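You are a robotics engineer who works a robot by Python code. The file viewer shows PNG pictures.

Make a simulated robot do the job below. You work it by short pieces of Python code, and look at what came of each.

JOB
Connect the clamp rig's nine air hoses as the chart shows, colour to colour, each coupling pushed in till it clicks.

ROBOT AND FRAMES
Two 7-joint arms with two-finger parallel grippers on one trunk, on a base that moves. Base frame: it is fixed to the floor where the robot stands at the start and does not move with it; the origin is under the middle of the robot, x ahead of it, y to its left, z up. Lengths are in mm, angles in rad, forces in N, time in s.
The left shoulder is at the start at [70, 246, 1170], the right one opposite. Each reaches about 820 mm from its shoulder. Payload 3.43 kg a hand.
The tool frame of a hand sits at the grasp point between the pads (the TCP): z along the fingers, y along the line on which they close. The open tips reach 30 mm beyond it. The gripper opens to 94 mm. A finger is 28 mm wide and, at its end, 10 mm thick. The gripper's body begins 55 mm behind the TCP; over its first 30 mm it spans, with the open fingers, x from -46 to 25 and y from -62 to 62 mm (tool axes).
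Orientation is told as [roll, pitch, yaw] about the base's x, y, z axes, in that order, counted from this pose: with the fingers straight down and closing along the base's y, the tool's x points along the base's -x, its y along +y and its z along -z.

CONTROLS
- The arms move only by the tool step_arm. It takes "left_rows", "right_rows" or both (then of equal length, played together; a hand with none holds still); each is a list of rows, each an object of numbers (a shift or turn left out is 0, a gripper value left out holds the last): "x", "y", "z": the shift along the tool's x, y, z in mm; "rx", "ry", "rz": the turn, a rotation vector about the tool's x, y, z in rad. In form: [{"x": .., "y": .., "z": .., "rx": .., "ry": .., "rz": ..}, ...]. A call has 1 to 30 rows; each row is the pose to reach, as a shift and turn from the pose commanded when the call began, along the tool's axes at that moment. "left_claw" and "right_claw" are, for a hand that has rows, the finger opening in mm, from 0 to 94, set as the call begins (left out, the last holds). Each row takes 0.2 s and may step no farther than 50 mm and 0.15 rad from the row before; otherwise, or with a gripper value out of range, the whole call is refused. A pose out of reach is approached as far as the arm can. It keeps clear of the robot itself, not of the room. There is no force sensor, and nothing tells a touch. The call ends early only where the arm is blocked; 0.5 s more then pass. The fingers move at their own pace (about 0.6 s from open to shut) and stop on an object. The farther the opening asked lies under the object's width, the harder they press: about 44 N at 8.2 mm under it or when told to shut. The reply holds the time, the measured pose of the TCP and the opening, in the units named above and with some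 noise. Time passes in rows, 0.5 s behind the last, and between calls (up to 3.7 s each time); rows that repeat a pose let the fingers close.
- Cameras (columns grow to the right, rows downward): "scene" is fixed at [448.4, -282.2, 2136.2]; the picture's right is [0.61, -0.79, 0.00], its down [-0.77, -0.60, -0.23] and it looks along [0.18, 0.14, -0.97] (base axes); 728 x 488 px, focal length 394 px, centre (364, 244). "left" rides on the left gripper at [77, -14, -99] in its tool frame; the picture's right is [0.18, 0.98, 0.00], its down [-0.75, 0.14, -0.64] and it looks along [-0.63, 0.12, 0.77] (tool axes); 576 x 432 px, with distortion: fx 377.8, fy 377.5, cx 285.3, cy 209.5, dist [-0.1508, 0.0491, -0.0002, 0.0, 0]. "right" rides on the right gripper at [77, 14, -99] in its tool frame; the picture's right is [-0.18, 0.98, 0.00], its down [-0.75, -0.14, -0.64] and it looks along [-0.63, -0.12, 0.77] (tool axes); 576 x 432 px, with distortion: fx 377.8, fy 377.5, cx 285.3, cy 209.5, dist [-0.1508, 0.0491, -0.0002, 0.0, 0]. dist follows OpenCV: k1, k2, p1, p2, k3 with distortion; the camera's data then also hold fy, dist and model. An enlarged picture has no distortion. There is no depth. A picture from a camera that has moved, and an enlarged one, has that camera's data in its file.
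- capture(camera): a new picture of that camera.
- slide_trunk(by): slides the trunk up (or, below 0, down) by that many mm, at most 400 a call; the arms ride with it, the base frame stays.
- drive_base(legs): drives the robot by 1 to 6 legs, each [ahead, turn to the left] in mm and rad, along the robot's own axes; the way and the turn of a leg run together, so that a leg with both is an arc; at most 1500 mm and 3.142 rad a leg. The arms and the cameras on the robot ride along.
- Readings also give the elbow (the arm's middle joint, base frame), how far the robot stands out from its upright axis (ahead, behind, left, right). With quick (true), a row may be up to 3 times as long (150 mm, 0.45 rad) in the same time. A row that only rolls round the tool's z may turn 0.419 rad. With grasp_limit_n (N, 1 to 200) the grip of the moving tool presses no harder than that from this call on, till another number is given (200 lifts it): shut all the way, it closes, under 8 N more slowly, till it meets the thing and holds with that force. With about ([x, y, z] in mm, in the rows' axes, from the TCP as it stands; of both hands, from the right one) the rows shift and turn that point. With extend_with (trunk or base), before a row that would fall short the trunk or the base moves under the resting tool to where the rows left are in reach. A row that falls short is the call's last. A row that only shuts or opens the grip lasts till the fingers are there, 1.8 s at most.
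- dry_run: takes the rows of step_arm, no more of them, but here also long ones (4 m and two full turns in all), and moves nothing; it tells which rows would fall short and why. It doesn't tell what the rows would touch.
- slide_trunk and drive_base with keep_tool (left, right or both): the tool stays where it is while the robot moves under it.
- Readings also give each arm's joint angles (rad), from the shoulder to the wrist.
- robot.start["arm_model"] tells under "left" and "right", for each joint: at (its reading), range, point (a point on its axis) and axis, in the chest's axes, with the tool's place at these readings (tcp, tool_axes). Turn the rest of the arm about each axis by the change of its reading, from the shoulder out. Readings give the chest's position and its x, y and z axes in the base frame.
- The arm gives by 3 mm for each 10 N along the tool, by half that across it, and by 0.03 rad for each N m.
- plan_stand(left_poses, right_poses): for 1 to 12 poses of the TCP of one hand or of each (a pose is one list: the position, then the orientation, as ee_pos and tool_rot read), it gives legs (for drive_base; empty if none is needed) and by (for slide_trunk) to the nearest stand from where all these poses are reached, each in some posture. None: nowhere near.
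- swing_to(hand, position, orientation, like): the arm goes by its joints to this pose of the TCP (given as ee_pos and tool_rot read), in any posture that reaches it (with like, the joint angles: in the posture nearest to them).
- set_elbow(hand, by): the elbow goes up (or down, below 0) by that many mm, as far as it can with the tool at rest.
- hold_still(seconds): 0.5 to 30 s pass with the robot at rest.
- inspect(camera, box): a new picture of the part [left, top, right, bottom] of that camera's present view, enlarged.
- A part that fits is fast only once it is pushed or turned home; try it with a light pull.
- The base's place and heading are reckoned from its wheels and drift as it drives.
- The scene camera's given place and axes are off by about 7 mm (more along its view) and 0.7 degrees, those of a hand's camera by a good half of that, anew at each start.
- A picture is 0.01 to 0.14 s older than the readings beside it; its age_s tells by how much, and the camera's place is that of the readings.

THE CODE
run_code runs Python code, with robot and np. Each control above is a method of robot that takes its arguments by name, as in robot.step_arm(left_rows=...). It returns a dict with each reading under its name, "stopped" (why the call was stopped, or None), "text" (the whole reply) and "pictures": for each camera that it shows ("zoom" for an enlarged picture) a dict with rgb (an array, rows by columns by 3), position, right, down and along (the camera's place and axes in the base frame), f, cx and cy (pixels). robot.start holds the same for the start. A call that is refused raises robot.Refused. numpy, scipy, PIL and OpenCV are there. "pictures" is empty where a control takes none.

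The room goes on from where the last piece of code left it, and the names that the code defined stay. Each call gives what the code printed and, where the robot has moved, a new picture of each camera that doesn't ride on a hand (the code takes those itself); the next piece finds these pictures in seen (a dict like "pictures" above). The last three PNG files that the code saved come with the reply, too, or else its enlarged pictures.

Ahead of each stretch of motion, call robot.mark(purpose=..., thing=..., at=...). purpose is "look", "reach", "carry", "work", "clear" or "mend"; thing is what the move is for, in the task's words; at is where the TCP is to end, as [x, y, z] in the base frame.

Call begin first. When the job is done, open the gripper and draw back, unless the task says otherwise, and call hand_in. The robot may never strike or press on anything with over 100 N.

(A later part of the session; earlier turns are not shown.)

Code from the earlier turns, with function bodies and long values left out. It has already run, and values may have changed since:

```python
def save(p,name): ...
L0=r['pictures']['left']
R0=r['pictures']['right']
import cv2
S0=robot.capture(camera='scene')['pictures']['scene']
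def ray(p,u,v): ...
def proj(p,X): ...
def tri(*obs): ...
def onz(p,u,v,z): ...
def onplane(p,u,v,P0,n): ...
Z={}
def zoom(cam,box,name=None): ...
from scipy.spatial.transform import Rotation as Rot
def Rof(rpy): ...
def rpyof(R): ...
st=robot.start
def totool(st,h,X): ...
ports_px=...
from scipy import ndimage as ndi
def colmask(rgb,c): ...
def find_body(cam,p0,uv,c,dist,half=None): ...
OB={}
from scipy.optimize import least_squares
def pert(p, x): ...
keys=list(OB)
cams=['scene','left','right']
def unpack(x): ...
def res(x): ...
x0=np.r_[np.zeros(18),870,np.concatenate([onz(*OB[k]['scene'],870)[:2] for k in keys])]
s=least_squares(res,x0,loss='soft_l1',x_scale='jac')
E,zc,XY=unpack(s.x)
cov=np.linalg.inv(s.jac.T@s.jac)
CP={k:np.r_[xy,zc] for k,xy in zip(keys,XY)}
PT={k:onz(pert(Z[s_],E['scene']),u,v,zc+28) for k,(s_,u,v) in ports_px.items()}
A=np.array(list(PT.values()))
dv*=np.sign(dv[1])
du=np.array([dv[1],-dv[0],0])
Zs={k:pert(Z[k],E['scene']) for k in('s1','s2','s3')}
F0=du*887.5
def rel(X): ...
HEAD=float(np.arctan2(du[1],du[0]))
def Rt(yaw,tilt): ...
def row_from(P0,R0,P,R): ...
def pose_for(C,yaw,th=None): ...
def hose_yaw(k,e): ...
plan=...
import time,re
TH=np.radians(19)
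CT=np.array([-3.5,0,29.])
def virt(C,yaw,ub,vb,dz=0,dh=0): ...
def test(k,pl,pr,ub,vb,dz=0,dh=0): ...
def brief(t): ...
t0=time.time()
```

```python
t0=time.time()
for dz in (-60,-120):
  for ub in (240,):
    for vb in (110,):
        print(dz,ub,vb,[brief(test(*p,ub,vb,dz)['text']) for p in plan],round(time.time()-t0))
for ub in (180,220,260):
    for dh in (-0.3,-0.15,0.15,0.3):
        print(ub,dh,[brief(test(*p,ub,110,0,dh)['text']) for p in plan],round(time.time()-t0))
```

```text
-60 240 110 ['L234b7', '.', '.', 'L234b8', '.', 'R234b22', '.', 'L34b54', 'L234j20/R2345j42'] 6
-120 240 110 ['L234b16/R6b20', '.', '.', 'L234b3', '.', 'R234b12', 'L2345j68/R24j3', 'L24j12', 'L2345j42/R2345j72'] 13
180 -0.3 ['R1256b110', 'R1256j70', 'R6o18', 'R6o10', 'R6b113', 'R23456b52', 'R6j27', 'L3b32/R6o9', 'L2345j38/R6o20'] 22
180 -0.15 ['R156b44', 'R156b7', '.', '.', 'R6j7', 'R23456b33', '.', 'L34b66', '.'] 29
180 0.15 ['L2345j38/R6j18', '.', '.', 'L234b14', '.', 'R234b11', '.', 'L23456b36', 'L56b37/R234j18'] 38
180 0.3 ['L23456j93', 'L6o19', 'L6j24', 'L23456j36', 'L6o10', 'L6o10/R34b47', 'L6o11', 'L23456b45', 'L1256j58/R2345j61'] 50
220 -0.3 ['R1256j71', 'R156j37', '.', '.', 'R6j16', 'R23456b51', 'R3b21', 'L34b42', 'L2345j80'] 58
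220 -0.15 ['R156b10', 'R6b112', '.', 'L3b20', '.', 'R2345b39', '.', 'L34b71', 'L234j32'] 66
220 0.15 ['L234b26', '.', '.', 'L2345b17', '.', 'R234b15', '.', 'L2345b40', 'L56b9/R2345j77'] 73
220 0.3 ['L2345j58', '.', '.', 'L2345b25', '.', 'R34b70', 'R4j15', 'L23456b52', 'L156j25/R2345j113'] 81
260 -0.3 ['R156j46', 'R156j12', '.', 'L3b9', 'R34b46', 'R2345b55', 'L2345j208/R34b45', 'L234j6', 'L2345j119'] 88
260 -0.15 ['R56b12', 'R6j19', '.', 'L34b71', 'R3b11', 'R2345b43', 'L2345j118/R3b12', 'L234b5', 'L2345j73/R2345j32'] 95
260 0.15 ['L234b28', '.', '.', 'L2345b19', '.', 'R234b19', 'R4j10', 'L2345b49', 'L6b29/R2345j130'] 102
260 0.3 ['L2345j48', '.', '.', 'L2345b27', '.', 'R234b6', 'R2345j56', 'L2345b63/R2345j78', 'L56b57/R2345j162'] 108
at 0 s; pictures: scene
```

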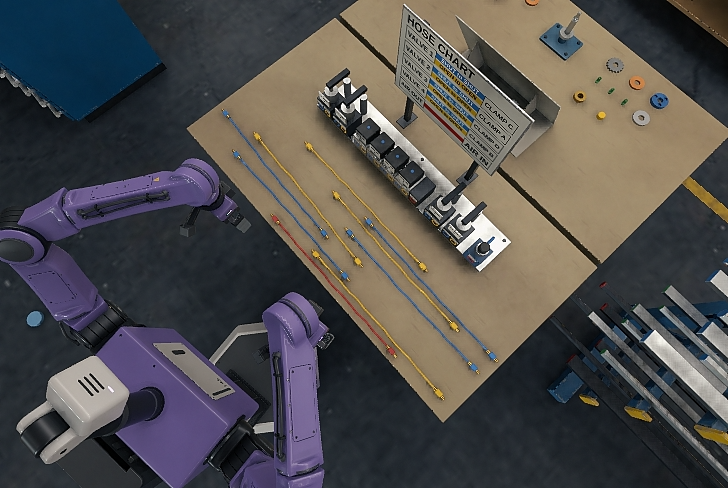

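```python
AM=st['arm_model']
def rod(a,t):
    K=np.array([[0,-a[2],a[1]],[a[2],0,-a[0]],[-a[1],a[0],0]]);return np.eye(3)+np.sin(t)*K+(1-np.cos(t))*K@K
def fk(h,q,full=False):
    m=AM[h];R=np.eye(3);t=np.zeros(3);pts=[];axs=[]
    for i in range(7):
        a=np.array(m['axis'][i]);a=a/np.linalg.norm(a);p=np.array(m['point'][i])
        pts.append(R@p+t);axs.append(R@a)
        Ri=rod(a,q[i]-m['at'][i]); t=t+R@(p-Ri@p);R=R@Ri
    P=R@np.array(m['tcp'])+t;RR=R@np.array(m['tool_axes']).T
    return (P,RR,np.array(pts),np.array(axs)) if full else (P,RR)
def ik(h,P,R,q0,iters=60):
    q=np.array(q0,float);rg=np.array(AM[h]['range'])
    for _ in range(iters):
        p,r,pts,ax=fk(h,q,True)
        e=np.r_[(P-p)/300,Rot.from_matrix(R@r.T).as_rotvec()]
        if np.linalg.norm(e)<1e-3: return q,True
        J=np.vstack([np.cross(ax,p-pts).T/300,ax.T])
        d=J.T@np.linalg.solve(J@J.T+0.003*np.eye(6),e); d*=min(1,0.4/np.abs(d).max())
        q=np.clip(q+d,rg[:,0],rg[:,1])
    return q,False
def manifold(h,C,yaw,n=40,seed=0):
    P,R=pose_for(C,yaw);P=P-np.array([0,0,1170]);rg=np.array(AM[h]['range']);rng=np.random.default_rng(seed);out=[]
    for i in range(n):
        q0=np.array(AM[h]['at'])+rng.normal(size=7)*np.array([1,.4,1,.3,1,.3,1]);q0=np.clip(q0,rg[:,0],rg[:,1])
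        q,ok=ik(h,P,R,q0)
        if ok: out.append(np.r_[q,fk(h,q,True)[2][3]])
    return np.array(sorted(out,key=lambda a:a[-1]))
np.set_printoptions(precision=2,suppress=True,linewidth=170)
for h,C,y,ub,vb in [('left',CP[(2,'L')],hose_yaw(2,'L'),240,110),('left',CP[(8,'L')],hose_yaw(8,'L'),180,110),('right',PT['2_S']-du*10,HEAD,240,110),('right',CP[(9,'R')],hose_yaw(9,'R'),240,110),('right',CP[(1,'R')],hose_yaw(1,'R'),240,110)]:
    m=manifold(h,*virt(C,y,ub,vb));print(h,virt(C,y,ub,vb));print(m[::max(1,len(m)//8)])
```

```text
left (array([498.52, -32.44, 894.61]), 1.5622238957940031)
[[   1.1    -0.14    2.      1.13   -1.1    -2.86   -2.38  326.85  177.86 -118.2 ]
 [   1.15   -0.12    1.92    1.13   -1.11   -2.73   -2.46  333.79  183.87 -105.56]
 [   1.17   -0.11    1.89    1.13   -1.1    -2.69   -2.49  335.82  185.48 -101.34]
 [   1.19   -0.11    1.87    1.13   -1.1    -2.65   -2.51  337.72  186.96  -97.12]
 [   1.23   -0.1     1.81    1.13   -1.09   -2.58   -2.54  341.36  189.53  -88.15]
 [   1.61   -0.1     1.3     1.13   -0.86   -2.02   -2.83  355.07  188.22    2.84]
 [   1.65   -0.11    1.25    1.13   -0.83   -1.98   -2.86  354.25  185.43   11.99]
 [   2.04   -0.39    0.64    1.13    2.      1.48   -0.98  313.1   118.9    96.66]]
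left (array([358.98,  -2.03, 894.61]), 1.57113722659455)
[[   1.16    0.13    1.71    1.79   -0.65   -2.86   -1.82  338.54  255.96 -111.44]
 [   1.26    0.14    1.63    1.79   -0.77   -2.62   -2.01  347.17  258.53  -87.5 ]
 [   1.32    0.15    1.58    1.79   -0.81   -2.51   -2.09  351.55  259.19  -72.08]
 [   1.33    0.15    1.58    1.79   -0.81   -2.49   -2.09  351.99  259.15  -70.34]
 [   1.36    0.15    1.55    1.79   -0.83   -2.43   -2.14  354.31  259.1   -60.32]
 [   1.71    0.09    1.27    1.79   -0.84   -1.94   -2.42  359.34  244.03   30.42]
 [   1.83    0.05    1.17    1.79   -0.8    -1.78   -2.51  353.82  232.18   62.47]
 [   2.33   -0.29    0.81    1.79    2.06    1.2    -0.53  280.83  143.19  172.08]
 [   2.45   -0.4     0.74    1.79    2.3     1.09   -0.63  251.99  114.7   185.1 ]]
right (array([637.16, 126.75, 922.61]), 0.0)
[[   1.37   -0.4     1.94    0.5    -1.8    -1.67    1.38  322.98 -108.87  -41.68]
 [   1.38   -0.39    1.91    0.51   -1.77   -1.66    1.38  323.73 -109.78  -40.09]
 [   1.52   -0.38    1.48    0.5    -1.35   -1.53    1.38  327.65 -112.26  -16.57]
 [   1.53   -0.38    1.43    0.5    -1.3    -1.51    1.37  327.56 -111.72  -13.37]
 [   1.55   -0.38    1.38    0.5    -1.26   -1.5     1.37  327.46 -111.32  -11.12]
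 [   1.55   -0.38    1.37    0.5    -1.24   -1.49    1.37  327.47 -111.25   -9.99]
 [   1.56   -0.38    1.36    0.51   -1.23   -1.49    1.37  327.69 -111.63   -9.49]
 [   1.58   -0.39    1.29    0.5    -1.16   -1.47    1.36  327.02 -110.16   -6.09]
 [   1.59   -0.39    1.27    0.5    -1.14   -1.46    1.36  327.01 -110.1    -4.74]
 [   1.59   -0.39    1.25    0.5    -1.12   -1.45    1.36  326.74 -109.56   -3.87]
 [   1.59   -0.39    1.24    0.5    -1.12   -1.45    1.35  326.68 -109.43   -3.45]
 [   1.6    -0.39    1.24    0.5    -1.11   -1.45    1.35  326.55 -109.17   -3.1 ]]
right (array([ 275.94, -384.46,  894.61]), -1.570864815231984)
[]
right (array([ 527.32, -257.8 ,  894.61]), -1.5704491327774948)
[[   0.89    0.61    2.27    1.66   -1.08   -2.86   -2.74  275.96 -393.1  -143.69]
 [   1.05    0.7     2.04    1.66   -1.16   -2.56   -2.91  284.21 -411.84 -106.44]
 [   1.93    0.62    0.9     1.66   -1.01   -1.65    3.    308.99 -396.58   70.33]
 [   2.03    0.55    0.76    1.66   -0.96   -1.52    2.94  310.39 -380.33   94.34]
 [   2.05    0.53    0.72    1.66   -0.94   -1.49    2.92  310.67 -374.54  101.42]
 [   2.17    0.37    0.52    1.66   -0.82   -1.29    2.8   310.77 -338.46  134.89]
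 [   2.32   -0.4    -0.15    1.66    0.3    -0.84    1.91  286.92 -137.33  160.44]
 [   2.27    0.17    0.32    1.66   -0.61   -1.08    2.61  307.78 -286.    162.95]
 [   2.3     0.07    0.23    1.66   -0.5    -1.01    2.52  305.44 -260.85  170.37]
 [   2.33   -0.16    0.04    1.66   -0.14   -0.87    2.23  297.43 -197.81  174.92]]
at 0 s; pictures: none, as the robot has not moved
```

```python
def manifold2(h,C,yaw,n=150,seed=0):
    P,R=pose_for(C,yaw);P=P-np.array([0,0,1170]);rg=np.array(AM[h]['range']);rng=np.random.default_rng(seed);out=[]
    for i in range(n):
        q0=rng.uniform(rg[:,0],rg[:,1]); q0[0]=rng.uniform(0.8,2.9);q0[1]=rng.uniform(-.3,1.2);q0[2]=rng.uniform(0,2.4);q0[3]=1.5
        q,ok=ik(h,P,R,q0,40)
        if ok: out.append(np.r_[q,fk(h,q,True)[2][3]])
    return np.array(sorted(out,key=lambda a:a[-1]))
for h,C,y,ub,vb in [('left',CP[(2,'L')],hose_yaw(2,'L'),240,110),('left',PT['A_S']-du*10,HEAD,240,110),('left',PT['IN']-du*10,HEAD,240,110),('left',CP[(8,'L')],hose_yaw(8,'L'),180,110),('left',CP[(7,'L')],hose_yaw(7,'L'),240,110)]:
    m=manifold2(h,*virt(C,y,ub,vb));print(h,virt(C,y,ub,vb))
    for sg in (-1,1):
        mm=m[m[:,5]*sg>0] if len(m) else m
        if len(mm): print(mm[np.unique(np.linspace(0,len(mm)-1,7).astype(int))])
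```

```text
left (array([498.52, -32.44, 894.61]), 1.5622238957940031)
[[   1.1    -0.14    2.      1.13   -1.1    -2.86   -2.38  326.83  177.85 -118.23]
 [   1.1    -0.14    2.      1.13   -1.1    -2.86   -2.38  326.85  177.87 -118.2 ]
 [   1.11   -0.14    1.98    1.13   -1.1    -2.82   -2.41  328.82  179.59 -114.86]
 [   1.28   -0.09    1.74    1.13   -1.07   -2.49   -2.59  345.4   192.15  -76.5 ]
 [   1.52   -0.08    1.42    1.13   -0.93   -2.15   -2.76  355.36  193.13  -19.55]
 [   1.61   -0.1     1.29    1.13   -0.86   -2.02   -2.83  355.    187.95    4.21]
 [   1.77   -0.17    1.07    1.13   -0.7    -1.82   -2.96  348.39  172.55   41.38]]
[[   1.1    -0.14    2.      1.13   -0.55    2.86   -1.83  326.83  177.84 -118.23]
 [   1.37   -0.08    1.62    1.13    0.36    2.35   -1.27  350.96  194.63  -54.99]
 [   1.6    -0.1     1.31    1.13    0.91    2.04   -1.04  355.21  188.88    0.45]
 [   1.73   -0.15    1.14    1.13    1.2     1.87   -0.97  351.    177.69   31.37]
 [   1.85   -0.22    0.95    1.13    1.5     1.71   -0.94  341.21  160.06   60.56]
 [   1.98   -0.33    0.75    1.13    1.82    1.55   -0.95  324.44  134.65   86.38]
 [   2.05   -0.4     0.63    1.13    2.02    1.48   -0.99  311.72  117.08   97.7 ]]
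left (array([638.14, 379.99, 922.61]), 0.0)
[[   0.88   -0.21   -2.49    1.42   -2.86   -2.17    0.16  305.83  203.52 -164.86]
 [   1.09    0.97    2.14    1.42   -1.48   -1.64    0.86  241.45  470.38  -71.04]
 [   1.61    1.02    1.4     1.42   -1.29   -1.33    0.8   245.39  478.46    2.2 ]
 [   2.07    0.86    0.69    1.42   -1.02   -1.01    0.67  258.26  454.34   77.15]
 [   2.2     0.72    0.42    1.42   -0.81   -0.84    0.53  268.28  427.85  111.39]
 [   2.27    0.53    0.18    1.42   -0.48   -0.69    0.31  281.46  388.42  140.61]
 [   2.27    0.18   -0.19    1.42    0.39   -0.61   -0.28  305.98  303.81  160.28]]
[[   0.84    0.81    2.57    1.42    0.32    1.87    2.81  244.15  444.49 -122.63]
 [   0.84    0.81    2.56    1.42    0.33    1.87    2.81  244.09  444.85 -122.13]
 [   1.06    0.96    2.18    1.42    0.64    1.66    3.    241.48  468.79  -75.79]
 [   2.28    0.46    0.09    1.42    2.49    0.65    3.    286.7   371.64  148.39]
 [   2.21   -0.02   -0.41    1.42   -2.6     0.71    2.22  319.1   252.48  150.31]
 [   2.29    0.31   -0.06    1.42    2.86    0.6     2.78  296.82  337.26  158.01]
 [   2.25    0.1    -0.28    1.42   -2.86    0.64    2.4   311.49  282.97  158.18]]
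left (array([637.63, -80.75, 922.61]), 0.0)
[[   1.03   -0.37    2.57    0.85   -2.38   -1.98    1.32  308.32  125.4  -114.97]
 [   1.22   -0.2     2.1     0.85   -1.9    -1.86    1.47  336.41  163.67  -82.65]
 [   1.43   -0.13    1.68    0.85   -1.53   -1.66    1.5   350.77  179.48  -36.62]
 [   1.62   -0.14    1.32    0.85   -1.23   -1.46    1.46  352.34  176.37    6.35]
 [   1.82   -0.24    0.91    0.85   -0.84   -1.23    1.35  341.89  155.22   49.34]
 [   1.9    -0.32    0.71    0.85   -0.61   -1.12    1.26  331.82  137.99   66.17]
 [   1.96   -0.4     0.52    0.85   -0.37   -1.05    1.16  320.65  119.73   76.29]]
[[  1.17  -0.23   2.19   0.85  -0.06   1.9   -2.91 331.76 157.81 -91.01]
 [  1.46  -0.13   1.62   0.85   0.68   1.63  -2.62 351.78 180.08 -29.18]
 [  1.58  -0.13   1.39   0.85   0.97   1.5   -2.54 352.94 178.62  -2.48]
 [  1.65  -0.15   1.26   0.85   1.15   1.42  -2.5  351.57 174.3   13.37]
 [  1.75  -0.19   1.06   0.85   1.41   1.31  -2.47 347.23 165.24  34.97]
 [  1.85  -0.27   0.84   0.85   1.73   1.19  -2.47 338.48 149.14  55.99]
 [  1.94  -0.36   0.61   0.85   2.07   1.08  -2.52 326.09 128.43  72.02]]
left (array([358.98,  -2.03, 894.61]), 1.57113722659455)
[[   1.16    0.13    1.71    1.79   -0.65   -2.86   -1.82  338.54  255.96 -111.45]
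 [   1.19    0.14    1.69    1.79   -0.7    -2.78   -1.89  341.27  256.92 -104.53]
 [   1.36    0.15    1.55    1.79   -0.83   -2.43   -2.13  354.18  259.09  -60.94]
 [   1.58    0.12    1.37    1.79   -0.85   -2.11   -2.33  360.85  252.64   -2.96]
 [   1.78    0.06    1.21    1.79   -0.82   -1.84   -2.48  356.28  236.85   51.04]
 [   1.98   -0.03    1.05    1.79   -0.73   -1.59   -2.64  340.18  211.43  102.25]
 [   2.32   -0.28    0.82    1.79   -0.44   -1.2    -3.    282.16  144.58  171.26]]
[[   1.17    0.14    1.71    1.79   -0.07    2.84   -1.25  339.16  256.19 -109.9 ]
 [   1.29    0.15    1.61    1.79    0.28    2.57   -0.98  349.25  258.93  -80.55]
 [   1.65    0.1     1.31    1.79    0.96    2.01   -0.57  360.48  248.11   16.18]
 [   1.85    0.03    1.15    1.79    1.27    1.75   -0.47  352.11  229.26   69.17]
 [   2.05   -0.07    1.      1.79    1.57    1.51   -0.44  331.96  200.61  118.15]
 [   2.23   -0.2     0.88    1.79    1.87    1.3    -0.47  302.52  166.18  155.56]
 [   2.45   -0.4     0.74    1.79    2.3     1.09   -0.63  252.    114.7   185.09]]
left (array([321.64, 451.28, 894.61]), 1.5723987962906039)
[[   2.59    2.15    0.48    2.37   -1.32   -2.54    2.94   15.71  496.51 -138.31]
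 [   2.11    1.88    0.84    2.37   -1.38   -2.12    2.84   23.01  529.    -50.74]
 [   1.48    1.8     1.41    2.37   -1.4    -1.91    2.81   33.52  535.05   -1.49]
 [   2.93    0.68   -0.4     2.37   -1.35   -0.89    2.62  141.35  437.94  207.15]
 [   2.54   -0.11   -0.51    2.37    0.37   -0.18    0.93  254.02  229.83  224.88]
 [   2.78    0.36   -0.41    2.37   -1.22   -0.53    2.47  190.45  360.34  239.19]
 [   2.69    0.18   -0.44    2.37   -1.01   -0.34    2.25  217.2   310.56  242.74]]
[[   2.52    2.08    0.52    2.37   -0.08    2.44   -2.11   15.94  505.96 -119.75]
 [   2.19    1.9     0.78    2.37    0.26    2.16   -1.8    21.51  526.93  -59.96]
 [   1.98    1.85    0.96    2.37    0.36    2.06   -1.7    25.4   531.42  -37.71]
 [   1.64    1.8     1.26    2.37    0.47    1.95   -1.6    31.03  534.49  -11.64]
 [   1.23    1.79    1.64    2.37    0.57    1.85   -1.52   37.63  535.22   13.61]
 [   0.49    1.88    2.3     2.37    0.77    1.62   -1.35   55.92  528.94   68.09]
 [   2.74    0.29   -0.42    2.37    1.75    0.45   -0.97  201.6   340.36  241.99]]
at 0 s; pictures: none, as the robot has not moved
```

```python
def testpick(k,ub,vb,dz=0,dh=0):
    rows={}
    for h,e in(('left','L'),('right','R')):
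        P0=np.array(st[h+'_ee_pos']);R0_=Rof(st[h+'_tool_rot'])
        C=CP[(k,e)];y=hose_yaw(k,e);up=np.array([0,0,1.]);sg=1 if h=='left' else -1
        way=[(np.array([520,sg*160,1020.]),0.)]+[virt(c,y,ub,vb,dz,dh) for c in (C+up*60,C,C+up*120)]
        rows[h+'_rows']=[row_from(P0,R0_,*pose_for(*w)) for w in way]
    return brief(robot.dry_run(**rows)['text'])
def testins(pl,pr,ub,vb,dz=0,dh=0):
    rows={}
    for h,pt in(('left',pl),('right',pr)):
        P0=np.array(st[h+'_ee_pos']);R0_=Rof(st[h+'_tool_rot']);up=np.array([0,0,1.]);sg=1 if h=='left' else -1
        way=[(np.array([520,sg*160,1020.]),0.)]+[virt(c,HEAD,ub,vb,dz,dh) for c in (PT[pt]-du*70+up*100,PT[pt]-du*40,PT[pt]+du*5)]
        rows[h+'_rows']=[row_from(P0,R0_,*pose_for(*w)) for w in way]
    return brief(robot.dry_run(**rows)['text'])
t0=time.time()
for k,sg in((2,-1),(4,-1),(5,1),(8,-1)):
    for ub in (170,240):
        for vb in (110-sg*0,110+sg*60,110+sg*120):
            print(k,ub,vb,[testpick(k,ub,vb,0,sg*dh) for dh in (0,0.12,0.24,0.36)],round(time.time()-t0))
```

```text
2 170 110 ['L4b42', '.', '.', 'R234o17'] 2
2 170 50 ['.', '.', '.', '.'] 3
2 170 -10 ['.', '.', '.', '.'] 4
2 240 110 ['L234b3', '.', '.', '.'] 6
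2 240 50 ['.', '.', '.', '.'] 7
2 240 -10 ['.', '.', '.', '.'] 8
4 170 110 ['L4b87', '.', '.', '.'] 10
4 170 50 ['.', '.', '.', '.'] 12
4 170 -10 ['.', '.', '.', '.'] 13
4 240 110 ['L234b11', 'L234b4', 'L3b6', '.'] 15
4 240 50 ['.', '.', '.', '.'] 16
4 240 -10 ['.', '.', '.', '.'] 17
5 170 110 ['R234b21', 'R234b11', 'R34b59', '.'] 20
5 170 170 ['R34b54', '.', '.', '.'] 21
5 170 230 ['.', '.', '.', '.'] 23
5 240 110 ['R234b38', 'R234b23', 'R234b11', 'R34b57'] 26
5 240 170 ['R234b7', 'R34b48', 'R3b15', '.'] 28
5 240 230 ['.', '.', '.', 'R4j22'] 30
8 170 110 ['L234b14', 'L234b3', 'L3b38', 'L3b19'] 33
8 170 50 ['L3b30', '.', '.', '.'] 35
8 170 -10 ['.', '.', '.', 'L4j31'] 37
8 240 110 ['L234b34', 'L234b11', 'L34b61', 'L34b39'] 39
8 240 50 ['L34b50', 'L34b39', 'L34b19', 'L4j61'] 41
8 240 -10 ['.', 'L4j25', 'L24j9', 'L234j54'] 46
at 0 s; pictures: scene
```

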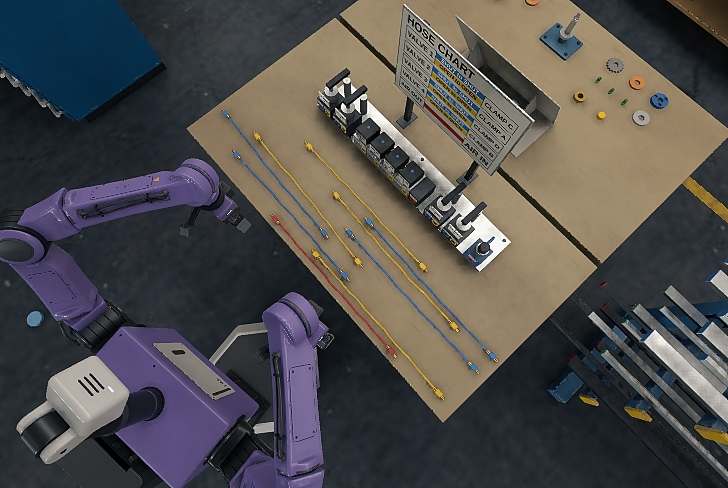

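```python
t0=time.time()
for pl,pr in (('A_S','2_S'),('B_S','4_S'),('1_O','C_O'),('3_O','D_O'),('IN','OUT')):
    for ub in (170,210,250):
        for vb in ((70,110,200) if pl[0] in 'AB1' else (-10,50,110)):
            print(pl,ub,vb,[testins(pl,pr,ub,vb,0,dh) for dh in (-0.24,-0.12,0,0.12,0.24)],round(time.time()-t0))
```

```text
A_S 170 70 ['R234b135', 'R234b87', 'R234j42', 'L4o7/R34j81', 'L4o38/R4o33'] 5
A_S 170 110 ['R234b101', 'R234b55', 'R234j10', 'R4j40', 'L4o29/R4o5'] 9
A_S 170 200 ['R234b29', 'R34j24', 'R4o22', '.', 'L4o16'] 11
A_S 210 70 ['R234b112', 'R234b65', 'R234b18', 'R4j32', '.'] 15
A_S 210 110 ['R234b76', 'R234b29', 'R4j43', '.', '.'] 17
A_S 210 200 ['R34j47', 'R4j18', '.', '.', '.'] 19
A_S 250 70 ['R234j79', 'R234b47', 'R34j7', '.', '.'] 22
A_S 250 110 ['R234j36', 'R34j45', '.', '.', '.'] 24
A_S 250 200 ['R4b38', '.', '.', '.', '.'] 26
B_S 170 70 ['R234b27', 'R34j21', 'R4o21', '.', 'L4o19'] 29
B_S 170 110 ['R34j77', 'R4j34', '.', '.', 'L4o15'] 32
B_S 170 200 ['R4j36', 'R4o3', '.', '.', 'L4o16'] 35
B_S 210 70 ['R34j38', 'R4j17', '.', '.', '.'] 37
B_S 210 110 ['R4j35', '.', '.', '.', '.'] 38
B_S 210 200 ['.', '.', '.', '.', '.'] 39
B_S 250 70 ['R4j23', '.', '.', '.', '.'] 41
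B_S 250 110 ['.', '.', '.', '.', '.'] 42
B_S 250 200 ['.', '.', '.', '.', '.'] 43
1_O 170 70 ['R4o26', '.', '.', '.', 'L4o17'] 45
1_O 170 110 ['R4o19', '.', '.', '.', 'L4o23'] 46
1_O 170 200 ['R4o14', '.', '.', 'L4o11', 'L4j43'] 48
1_O 210 70 ['.', '.', '.', '.', '.'] 49
1_O 210 110 ['.', '.', '.', '.', '.'] 50
1_O 210 200 ['.', '.', '.', '.', 'L4j4'] 51
1_O 250 70 ['.', '.', '.', '.', '.'] 52
1_O 250 110 ['.', '.', '.', '.', '.'] 53
1_O 250 200 ['.', '.', '.', '.', '.'] 54
3_O 170 -10 ['R4o25', '.', '.', '.', 'L4o26'] 56
3_O 170 50 ['R4o16', '.', '.', 'L4o8', 'L4j39'] 58
3_O 170 110 ['R4o14', '.', '.', 'L4j28', 'L34j47'] 60
3_O 210 -10 ['.', '.', '.', '.', '.'] 62
3_O 210 50 ['.', '.', '.', '.', '.'] 63
3_O 210 110 ['.', '.', '.', '.', 'L4j21'] 64
3_O 250 -10 ['.', '.', '.', '.', '.'] 65
3_O 250 50 ['.', '.', '.', '.', '.'] 66
3_O 250 110 ['.', '.', '.', '.', '.'] 67
IN 170 -10 ['R4o15', '.', '.', 'L4o23', 'L34j24'] 69
IN 170 50 ['R4o15', '.', 'L4o15', 'L34j10', 'L234b34'] 71
IN 170 110 ['R4o20', 'L4o13', 'L34j7', 'L234b33', 'L234j62'] 73
IN 210 -10 ['.', '.', '.', '.', 'L4j15'] 75
IN 210 50 ['.', '.', '.', 'L4j8', 'L34j5'] 76
IN 210 110 ['.', '.', 'L4j7', 'L34j5', 'L234b36'] 78
IN 250 -10 ['.', '.', '.', '.', '.'] 79
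IN 250 50 ['.', '.', '.', '.', 'L4j10'] 81
IN 250 110 ['.', '.', '.', 'L4j9', 'L34j68'] 82
at 0 s; pictures: scene
```

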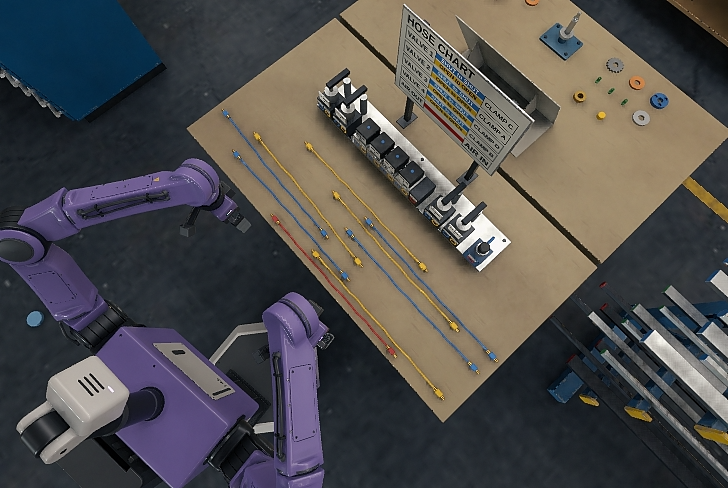

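```python
np.set_printoptions(precision=2,suppress=True,linewidth=170)
LOG=[];last=st
def arc_end(x,y,h,legs):
    for s_,t in legs:
        c=s_*np.sinc(t/2/np.pi); x+=c*np.cos(h+t/2);y+=c*np.sin(h+t/2);h+=t
    return np.array([x,y,h])
def two_arcs(p0,p1,sg=1):
    f=lambda a:(arc_end(*p0,[(a[0],a[1]),(a[0],a[2])])-p1)*np.array([1,1,300])
    s_=least_squares(f,[sg*150,0,0]);a=s_.x;return [[float(a[0]),float(a[1])],[float(a[0]),float(a[2])]]
tgt=du*235+dv*85
legs=two_arcs((0,0,0),np.array([tgt[0],tgt[1],HEAD-0.14]));print(legs,tgt)
Pg,_=pose_for(CP[(2,'L')],hose_yaw(2,'L'))
robot.mark(purpose='reach',thing='blue hose',at=[float(a) for a in Pg])
last=robot.drive_base(legs=legs);print(last['text'])
pl=robot.capture(camera='left')['pictures']['left'];pr=robot.capture(camera='right')['pictures']['right']
save(pl,'a.png');save(pr,'b.png')
print(totool(last,'left',pl['position']),totool(last,'right',pr['position']))
```

```text
[[127.7469268015609, 0.4962747492066859], [127.7469268015609, -0.8139134388494796]] [246.32  42.14   0.  ]
time_s: 4.7
left_ee_pos: [744.1, 50.4, 1217.4]
left_tool_rot: [0.0, 0.002, -0.34]
left_grip_width: 93.9
left_joint angles: [2.78, 0.454, 0.653, 1.644, -0.021, -1.78, 1.171]
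left_elbow: [540.3, 316.0, 1411.6]
right_ee_pos: [554.3, -244.1, 1286.9]
right_tool_rot: [0.0, -0.004, -0.338]
right_grip_width: 93.7
right_joint angles: [2.962, 0.55, 0.78, 1.735, 0.168, -2.044, 1.431]
right_elbow: [245.0, -363.7, 1420.2]
trunk travel left (down, up): [-750.0, 90.0]
robot x, y, heading: [243.6, 38.9, -0.339]
stands out: [527.0, 272.0, 435.0, 459.0]
chest position: [242.9, 43.1, 1170.4]
chest axes: [[0.9426, -0.334, 0.0], [0.334, 0.9426, -0.0002], [0.0, 0.0002, 1.0]]
[ 79.74 -12.33 -98.64] [ 76.38  14.25 -98.11]
at 5 s; pictures: scene, a.png, b.png
```

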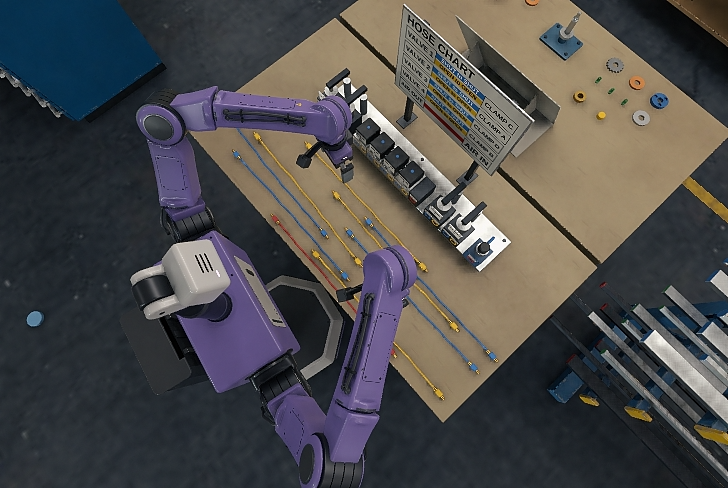

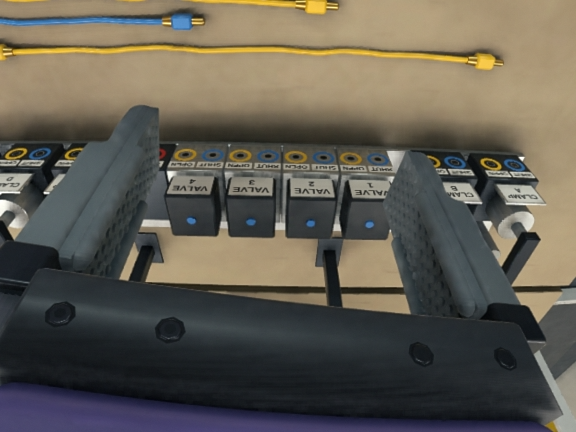

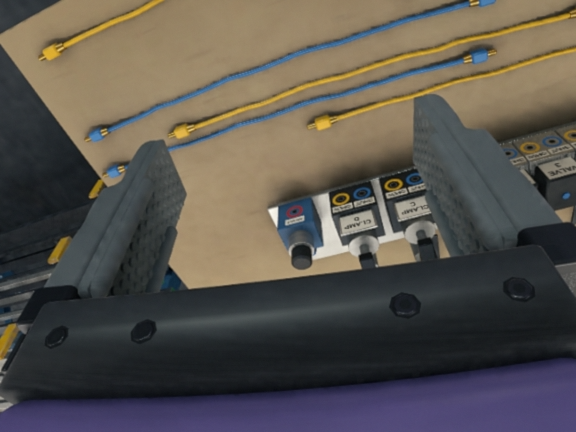

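```python
np.set_printoptions(precision=4,suppress=True,linewidth=190)
SM=[]
for i in range(8):
    r=robot.hold_still(seconds=0.5)
    pl=robot.capture(camera='left')['pictures']['left'];pr=robot.capture(camera='right')['pictures']['right']
    SM.append((r,pl,pr))
    print(r['left_ee_pos'],r['left_tool_rot'],pl['position'],pl['along'],pl['right'],pr['position'],r['chest position'],r['time_s'])
for h,i in (('left',1),('right',2)):
    Pm=np.mean([s_[0][h+'_ee_pos'] for s_ in SM],0);Rm=Rof(np.mean([s_[0][h+'_tool_rot'] for s_ in SM],0))
    print(h,np.std([s_[0][h+'_ee_pos'] for s_ in SM],0),np.std([s_[0][h+'_tool_rot'] for s_ in SM],0))
    p=SM[-1][i];print(Rm.T@(p['position']-Pm),Rm.T@p['right'],Rm.T@p['down'],Rm.T@p['along'])
    print(np.array([Rof(s_[0][h+'_tool_rot']).T@(s_[i]['position']-s_[0][h+'_ee_pos']) for s_ in SM]))
```

```text
[744.1, 50.2, 1217.4] [0.0, 0.002, -0.34] [ 665.    65.1 1316.1] [ 0.6339 -0.0997 -0.7669] [ 0.155   0.9879 -0.0002] [ 486.5 -205.3 1384.6] [242.9, 42.9, 1170.4] 5.2
[744.1, 50.1, 1217.4] [0.0, 0.002, -0.34] [ 665.    65.  1316.1] [ 0.6339 -0.0997 -0.767 ] [ 0.1552  0.9878 -0.0001] [ 486.5 -205.4 1384.7] [242.9, 42.8, 1170.4] 5.7
[744.2, 50.1, 1217.4] [0.0, 0.002, -0.34] [ 665.1   64.9 1316.1] [ 0.6339 -0.0997 -0.7669] [ 0.1552  0.9878 -0.0001] [ 486.5 -205.5 1384.6] [242.9, 42.8, 1170.4] 6.2
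[744.2, 50.1, 1217.4] [0.0, 0.002, -0.34] [ 665.    64.9 1316.1] [ 0.6339 -0.0997 -0.767 ] [ 0.1552  0.9878 -0.0001] [ 486.5 -205.4 1384.6] [242.9, 42.8, 1170.4] 6.8
[744.2, 50.1, 1217.4] [0.0, 0.002, -0.34] [ 665.    65.  1316.1] [ 0.6339 -0.0997 -0.7669] [ 0.1552  0.9878 -0.0001] [ 486.5 -205.4 1384.6] [242.9, 42.9, 1170.4] 7.3
[744.2, 50.1, 1217.4] [0.0, 0.002, -0.34] [ 665.    65.  1316.1] [ 0.6339 -0.0997 -0.7669] [ 0.1551  0.9878 -0.0002] [ 486.5 -205.4 1384.6] [242.9, 42.9, 1170.4] 7.8
[744.2, 50.1, 1217.4] [0.0, 0.002, -0.34] [ 665.    65.  1316.1] [ 0.6339 -0.0997 -0.7669] [ 0.1552  0.9878 -0.0001] [ 486.5 -205.4 1384.6] [242.9, 42.9, 1170.4] 8.3
[744.2, 50.1, 1217.4] [0.0, 0.002, -0.34] [ 665.1   65.  1316.1] [ 0.6339 -0.0997 -0.7669] [ 0.1552  0.9878 -0.0001] [ 486.5 -205.4 1384.6] [242.9, 42.9, 1170.4] 8.8
left [0.0433 0.0331 0.    ] [0. 0. 0.]
[ 79.7104 -12.3352 -98.5408] [0.1831 0.983  0.0005] [-0.7526  0.1406 -0.6432] [-0.6324  0.1174  0.7656]
[[ 79.7381 -12.3318 -98.5407]
 [ 79.7381 -12.3318 -98.5407]
 [ 79.7047 -12.4261 -98.5408]
 [ 79.799  -12.4594 -98.5406]
 [ 79.8324 -12.3651 -98.5405]
 [ 79.8324 -12.3651 -98.5405]
 [ 79.8324 -12.3651 -98.5405]
 [ 79.7381 -12.3318 -98.5407]]
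right [0.     0.0696 0.    ] [0. 0. 0.]
[ 76.3977  14.3086 -98.1064] [-0.1848  0.9828  0.0007] [-0.7542 -0.1412 -0.6412] [-0.63   -0.1191  0.7674]
[[ 76.377   14.2496 -98.1063]
 [ 76.4097  14.344  -98.2064]
 [ 76.377   14.2496 -98.1063]
 [ 76.4101  14.344  -98.1064]
 [ 76.4101  14.344  -98.1064]
 [ 76.4101  14.344  -98.1064]
 [ 76.377   14.2496 -98.1063]
 [ 76.4101  14.344  -98.1064]]
at 9 s; pictures: scene
```

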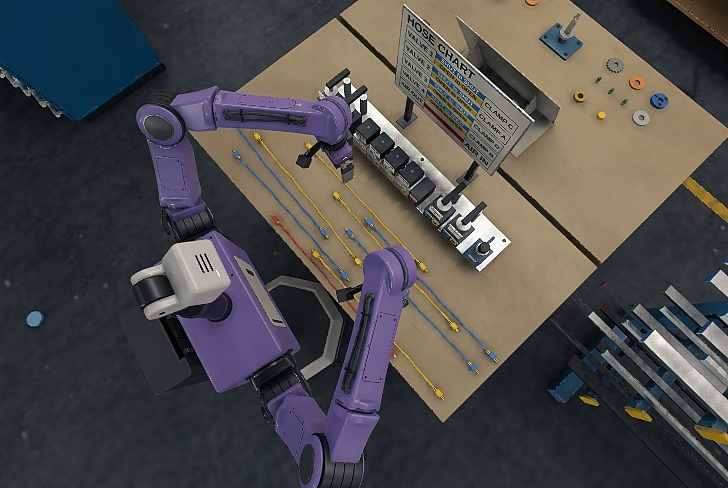

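```python
PL1=robot.capture(camera='left')['pictures']['left'];PR1=robot.capture(camera='right')['pictures']['right']
Z['v1']=zoom('left',[290,135,386,207],'a.png')
Z['v2']=zoom('left',[430,135,550,225],'b.png')
Z['v3']=zoom('right',[265,160,425,280],'c.png')
print({k:v for k,v in Z['v1'].items() if k!='rgb'})
```

```text
{'position': array([ 665.1,   65. , 1316.1]), 'right': array([ 0.1552,  0.9878, -0.0001]), 'down': array([ 0.7576, -0.1189,  0.6417]), 'along': array([ 0.6339, -0.0997, -0.7669]), 'f': 2227.9, 'cx': -28.1, 'cy': 448.5, 'age_s': 0.018}
at 9 s; pictures: a.png, b.png, c.png
```

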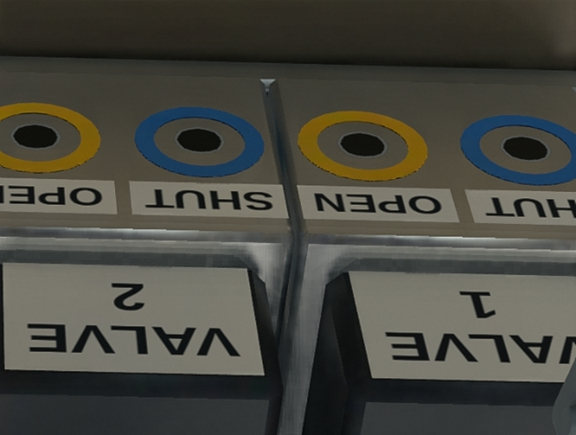

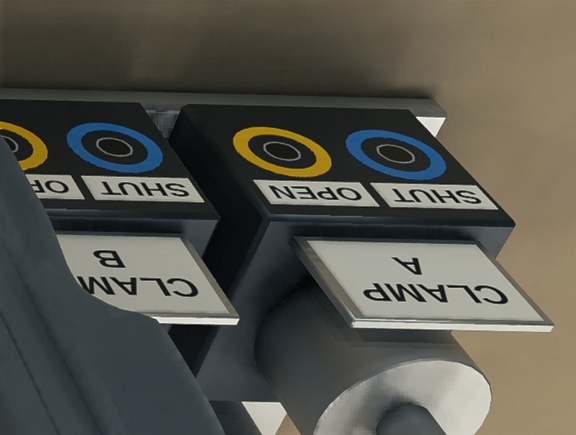

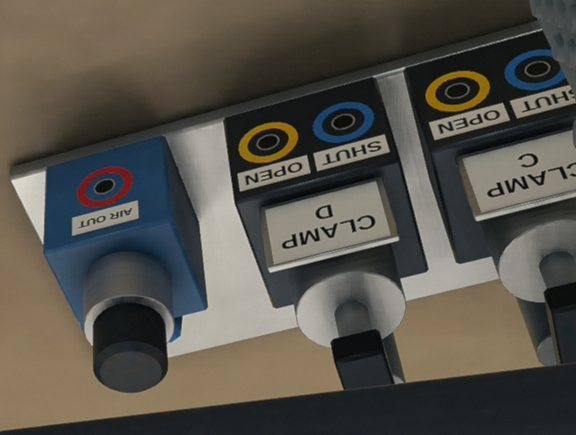

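```python
np.set_printoptions(precision=2,suppress=True,linewidth=190)
last=SM[-1][0]
def fkw(r,h):
    P,R=fk(h,r[h+'_joint angles']);C=np.array(r['chest axes']).T
    return np.array(r['chest position'])+C@P,C@R
def camRP(p):
    C=np.array([p['right'],p['down'],p['along']]).T;U,_,Vt=np.linalg.svd(C);return np.array(p['position'],float),U@Vt
for r,pp in ((st,{'left':L0,'right':R0}),(last,{'left':PL1,'right':PR1})):
    for h in('left','right'):
        P,R=fkw(r,h);c,C=camRP(pp[h]);R2=Rof(r[h+'_tool_rot'])
        print(h,'fk-read',P-r[h+'_ee_pos'],'cam in fk',R.T@(c-P),1000*Rot.from_matrix(R.T@C).as_euler('xyz'),'cam in read',R2.T@(c-r[h+'_ee_pos']),1000*Rot.from_matrix(R2.T@C).as_euler('xyz'))
PCOL={k:('r' if k in('IN','OUT') else 'b' if k[-1]=='S' else 'y') for k in PT}
def colness(rgb,c):
    f=rgb.astype(float)+4;R_,G,B=f[...,0],f[...,1],f[...,2]
    if c=='b': return (B-R_)
    if c=='y': return (0.5*(R_+G)-B)
    return (R_-0.5*(G+B))
def withcal(z,p):
    q=dict(z)
    for k in('position','right','down','along'): q[k]=p[k]
    return q
def box_for(cam,p,pts,minw=None):
    W,H=(728,488) if cam=='scene' else (576,432)
    q=proj(p,np.array(pts));lo,hi=q.min(0),q.max(0);c=(lo+hi)/2
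    w=max(hi[0]-lo[0],(hi[1]-lo[1])*W/H,W/6);w=min(w,W);h=w*H/W
    l=min(max(c[0]-w/2,0),W-w);t=min(max(c[1]-h/2,0),H-h)
    return [l,t,l+w,t+h]
def rectify(z,X0,a,b,half,res):
    g=np.arange(-half,half+1e-6,1/res);A,B=np.meshgrid(g,g)
    q=proj(z,(X0+A[...,None]*a+B[...,None]*b).reshape(-1,3)).reshape(*A.shape,2).astype(np.float32)
    im=cv2.remap(z['rgb'],q[...,0]-0.5,q[...,1]-0.5,cv2.INTER_LINEAR,borderValue=0)
    return im
UP=np.array([0,0,1.])
def find_ring(cam,p,X,a,c,search=12,z=None):
    """p: best-guess camera; X guess of port; a lateral axis. returns dict"""
    half=14+search+2;res=8
    if z is None:
        z=zoom(cam,box_for(cam,p,[X+s1*half*a+s2*half*UP for s1 in(-1,1) for s2 in(-1,1)]))
    zc_=withcal(z,p);im=rectify(zc_,X,a,UP,half,res);m=colmask(im,c)|(colmask(np.clip(im.astype(int)*2,0,255).astype(np.uint8),c))
    g=np.arange(-16,16+1e-6,1/res);rr=np.hypot(*np.meshgrid(g,g))
    T=((rr>9.7)&(rr<13.3)).astype(np.float32)-0.6*(((rr>6.5)&(rr<9))|((rr>14)&(rr<15.8))).astype(np.float32)
    sc=cv2.matchTemplate(m.astype(np.float32),T,cv2.TM_CCORR)/(T>0).sum();j,i=np.unravel_index(sc.argmax(),sc.shape)
    if sc.max()<0.25: return None
    c0=np.array([i,j])/res-(half-16);cn=colness(im,c)
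    rs=np.arange(6.5,16,0.05);E_=[]
    for t in np.linspace(0,2*np.pi,120,endpoint=False):
        d=np.array([np.cos(t),np.sin(t)]);xy=(c0+rs[:,None]*d+half)*res
        pr_=ndi.map_coordinates(cn,[xy[:,1],xy[:,0]],order=1);mm=ndi.map_coordinates(m.astype(float),[xy[:,1],xy[:,0]],order=1)
        mid=(rs>10.7)&(rs<12.3)
        if mm[mid].mean()<0.9: continue
        top=np.median(pr_[mid]);k0=np.argmin(abs(rs-11.5))
        for side,sel in((1,(rs>14.6)&(rs<15.6)),(-1,(rs>7.2)&(rs<8.4))):
            if mm[sel].mean()>0.1: continue
            th=(top+np.median(pr_[sel]))/2;k=k0
            while 0<k<len(rs)-1 and pr_[k]>th: k+=side
            if 0<k<len(rs)-1:
                r_=rs[k]-side*0.05*(th-pr_[k])/max(pr_[k-side]-pr_[k],1e-6);E_.append([*(c0+r_*d),side])
    E_=np.array(E_)
    if len(E_)<40: return None
    f=lambda x:np.r_[(np.hypot(E_[:,0]-x[0],E_[:,1]-x[1])-np.where(E_[:,2]>0,x[2]+x[3],x[2]-x[3]))/0.1,(x[2]-11.5)/0.3,(x[3]-2)/0.3]
    s_=least_squares(f,[*c0,11.5,2],loss='cauchy');x=s_.x
    Xm=X+x[0]*a+x[1]*UP;cp,C=camRP(p);v=C.T@(Xm-cp)
    return dict(X=Xm,n=v[:2]/v[2],r=x[2],w=x[3],cnt=len(E_),mad=float(np.median(abs(s_.fun))*0.1),im=im,off=x[:2],z=z)
def ring_all(cam,p,PTs,a,names=None,search=12,verbose=True):
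    out={}
    for k in (names or PTs):
        X=PTs[k];v=X-p['position']
        if v@p['along']<50: continue
        if np.hypot(v@p['right'],v@p['down'])/(v@p['along'])>1.0: continue
        q=proj(p,X)
        if not(8<q[0]<568 and 8<q[1]<300): continue
        o=find_ring(cam,p,X,a,PCOL[k],search)
        if o:
            out[k]=o
            if verbose: print(cam,k,'off',o['off'],'r %.2f w %.2f n %d mad %.2f'%(o['r'],o['w'],o['cnt'],o['mad']))
    return out
RL1=ring_all('left',pert(PL1,E['left']),PT,dv,search=18)
RR1=ring_all('right',pert(PR1,E['right']),PT,dv,search=18)
save(PL1,'a.png')
```

```text
left fk-read [-0.74  1.23 -0.47] cam in fk [ 76.81 -12.99 -98.55] [-696.21   -0.43 1387.95] cam in read [ 77.78 -12.18 -97.83] [-699.33    0.68 1384.71]
right fk-read [-0.89  0.68 -0.  ] cam in fk [ 76.49  15.36 -98.63] [-699.4    -1.22 1754.7 ] cam in read [ 77.36  15.93 -98.65] [-699.05    0.22 1755.17]
left fk-read [ 0.69  1.59 -0.7 ] cam in fk [ 79.53 -14.17 -99.5 ] [-695.54    1.64 1387.15] cam in read [ 79.74 -12.33 -98.54] [-698.72   -0.5  1386.62]
right fk-read [0.23 1.22 0.14] cam in fk [ 76.42  13.14 -97.81] [-698.06   -0.07 1757.2 ] cam in read [ 76.41  14.34 -98.11] [-696.05   -0.79 1756.62]
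left A_S off [-6.92  5.59] r 11.17 w 2.09 n 237 mad 0.06
left A_O off [-5.02  6.71] r 11.14 w 2.05 n 232 mad 0.05
left B_S off [-5.03  7.51] r 11.13 w 2.07 n 233 mad 0.05
left B_O off [-4.36  5.24] r 11.28 w 2.05 n 108 mad 0.04
left 1_S off [-2.97  5.54] r 11.19 w 2.01 n 240 mad 0.05
left 1_O off [-2.9   5.28] r 11.21 w 1.99 n 240 mad 0.04
left 2_S off [-2.39  5.1 ] r 11.22 w 2.03 n 240 mad 0.06
left 2_O off [-2.    4.05] r 11.27 w 2.00 n 240 mad 0.05
left 3_S off [-1.49  3.86] r 11.28 w 2.02 n 240 mad 0.05
left 3_O off [-2.19  3.54] r 11.29 w 2.00 n 240 mad 0.04
left 4_S off [-2.16  2.69] r 11.32 w 2.03 n 240 mad 0.05
left 4_O off [-1.41  3.06] r 11.31 w 2.00 n 240 mad 0.04
left IN off [-2.    2.78] r 11.42 w 2.07 n 80 mad 0.04
left C_O off [-2.72  2.03] r 11.31 w 2.11 n 150 mad 0.04
left D_S off [-2.72  1.94] r 11.38 w 2.15 n 238 mad 0.06
left D_O off [-3.5   1.64] r 11.40 w 2.11 n 240 mad 0.05
right 3_S off [-5.36  2.26] r 11.20 w 1.98 n 236 mad 0.04
right 3_O off [-5.82  2.11] r 11.20 w 1.95 n 240 mad 0.05
right 4_S off [-5.17  1.5 ] r 11.18 w 1.98 n 140 mad 0.04
right C_S off [-4.38  1.47] r 11.22 w 2.11 n 181 mad 0.05
right C_O off [-4.61  1.17] r 11.25 w 2.07 n 240 mad 0.04
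right D_S off [-4.39  1.13] r 11.24 w 2.10 n 240 mad 0.05
right D_O off [-4.69  0.92] r 11.25 w 2.08 n 240 mad 0.05
right OUT off [-4.67  0.49] r 11.27 w 2.05 n 240 mad 0.04
at 9 s; pictures: a.png
```

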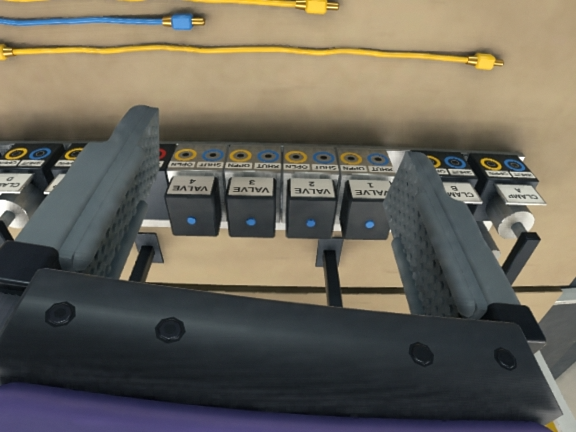

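```python
from scipy.interpolate import BSpline
HS=('left','right')
def meas(r,h):
    P1,R1=np.array(r[h+'_ee_pos']),Rof(r[h+'_tool_rot'])
    P2,R2=fkw(r,h)
    return P1,Rot.from_matrix([R1,R2]).mean().as_matrix()
CMD={h:meas(last,h) for h in HS}
def vec(P,R,near=None):
    v=np.r_[P,rpyof(R)]
    if near is not None: v[5]=near[5]+(v[5]-near[5]+np.pi)%(2*np.pi)-np.pi
    return v
def spline(ctrl,n=400):
    ctrl=np.array(ctrl);k=min(3 if len(ctrl)>4 else 2,len(ctrl)-1);m=len(ctrl)
    t=np.r_[np.zeros(k),np.linspace(0,1,m-k+1),np.ones(k)]
    return BSpline(t,ctrl,k)(np.linspace(0,1,n))
def make_path(way,vmax=40,wmax=0.13,nmin=2,ease=True):
    D={}
    for h,ws in way.items():
        c=[vec(*CMD[h])]
        for P,R in ws: c.append(vec(P,R,c[-1]))
        D[h]=spline(c)
    ds=np.max([np.maximum(np.linalg.norm(np.diff(d[:,:3],axis=0),axis=1)/vmax,np.linalg.norm(np.diff(d[:,3:],axis=0),axis=1)/wmax) for d in D.values()],0)+1e-9
    S=np.r_[0,np.cumsum(ds)];n=max(nmin,int(np.ceil(S[-1]))+(2 if ease and S[-1]>2 else 0))
    w=np.ones(n)
    if ease and n>=5: w[0]=0.4;w[1]=0.8;w[-1]=0.25;w[-2]=0.6
    ss=np.cumsum(w)/w.sum()*S[-1]
    return {h:[(v[:3],Rof(v[3:])) for v in np.array([np.interp(ss,S,d[:,i]) for i in range(6)]).T] for h,d in D.items()}
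def rows_of(path): return {h+'_rows':[row_from(*CMD[h],P,R) for P,R in ps] for h,ps in path.items()}
def report(r):
    for h in HS:
        P,R=meas(r,h);print(h,'pos',P,'err',P-CMD[h][0],'rot mrad',1000*Rot.from_matrix(R@CMD[h][1].T).as_rotvec(),'grip',r[h+'_grip_width'],'q',np.array(r[h+'_joint angles']))
    print('t',r['time_s'],'stopped',r['stopped'],'chest z',r['chest position'][2])
def go(path,claw=None,blend=0.0,check=True,**kw):
    global last
    rows=rows_of(path)
    if check:
        d=robot.dry_run(**rows)['text']
        if not d.startswith('every'): print('DRY:',d);raise RuntimeError('dry run')
    for h,v in (claw or {}).items(): rows[h+'_claw']=float(v)
    last=robot.step_arm(**rows,**kw)
    for h,ps in path.items(): CMD[h]=ps[-1]
    report(last)
    extra=[l for l in last['text'].split('\n') if l.split(':')[0] not in last]
    if extra: print(extra)
    LOG.append((last,{h:CMD[h] for h in HS}))
    if blend:
        for h in path:
            P,R=meas(last,h);P0,R0_=CMD[h]
            CMD[h]=(P0+blend*(P-P0),Rot.from_rotvec(blend*Rot.from_matrix(R@R0_.T).as_rotvec()).as_matrix()@R0_)
    return last
def shots():
    return {h:robot.capture(camera=h)['pictures'][h] for h in HS}
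def fl(a): return [float(x) for x in a]
EN={'left':'L','right':'R'}
way={}
for h in HS:
    C=CP[(2,EN[h])];y=hose_yaw(2,EN[h])
    P,R=pose_for(C+UP*75,y);way[h]=[(P+UP*130,Rt(y*0.85+0.15*-0.34,TH)),(P,R)]
path=make_path(way);print(len(path['left']));print(robot.dry_run(**rows_of(path))['text'])
robot.mark(purpose='reach',thing='blue hose couplings',at=fl(way['left'][-1][0]-UP*75))
go(path,claw={'left':32,'right':32},blend=0.4)
V2=shots();save(V2['left'],'a.png');save(V2['right'],'b.png')
```

```text
16
every row is in reach
left pos [739.6 -66.1 995.7] err [ 1.36  0.59 -0.19] rot mrad [ 3.46 -0.62 -0.61] grip 32.2 q [ 2.4  -0.27  0.44  1.45 -0.02 -1.37  2.84]
right pos [ 638.7 -597.6  994.9] err [ 0.35 -0.7  -0.99] rot mrad [0.97 0.23 1.11] grip 32.1 q [ 2.18  0.81  0.59  1.3  -0.93 -1.5   2.15]
t 12.6 stopped None chest z 1170.4
at 13 s; pictures: scene, a.png, b.png
```

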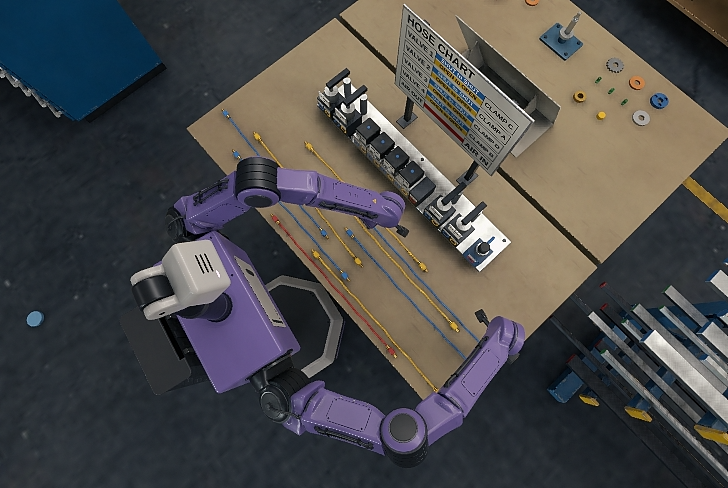

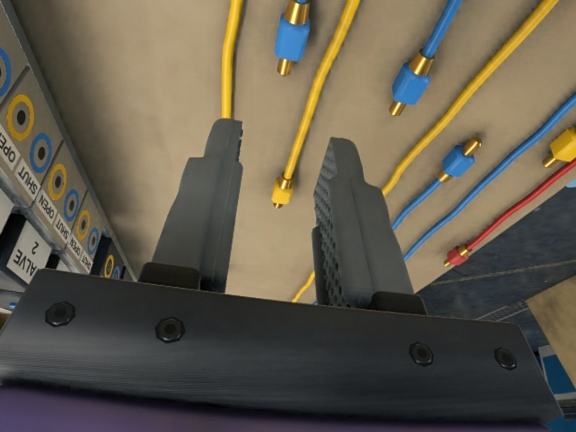

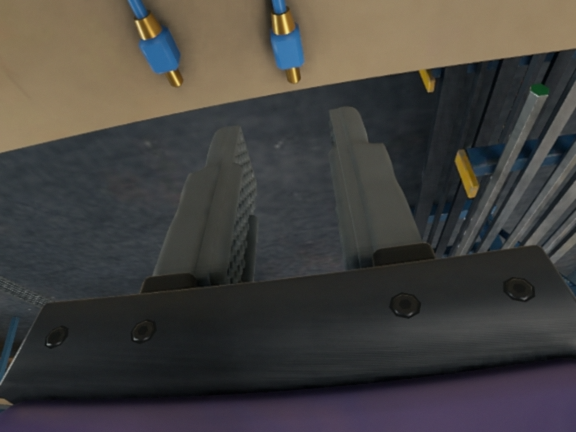

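```python
Z['c2L']=zoom('left',[228,0,356,96],'a.png')
Z['c2R']=zoom('right',[222,0,350,96],'b.png')
Z['f2L']=zoom('left',[190,105,390,255],'c.png')
Z['f2R']=zoom('right',[190,95,390,245])
print(Z['c2L']['f'],Z['c2L']['rgb'].shape)
```

```text
1558.6 (435, 576, 3)
at 13 s; pictures: a.png, b.png, c.png
```

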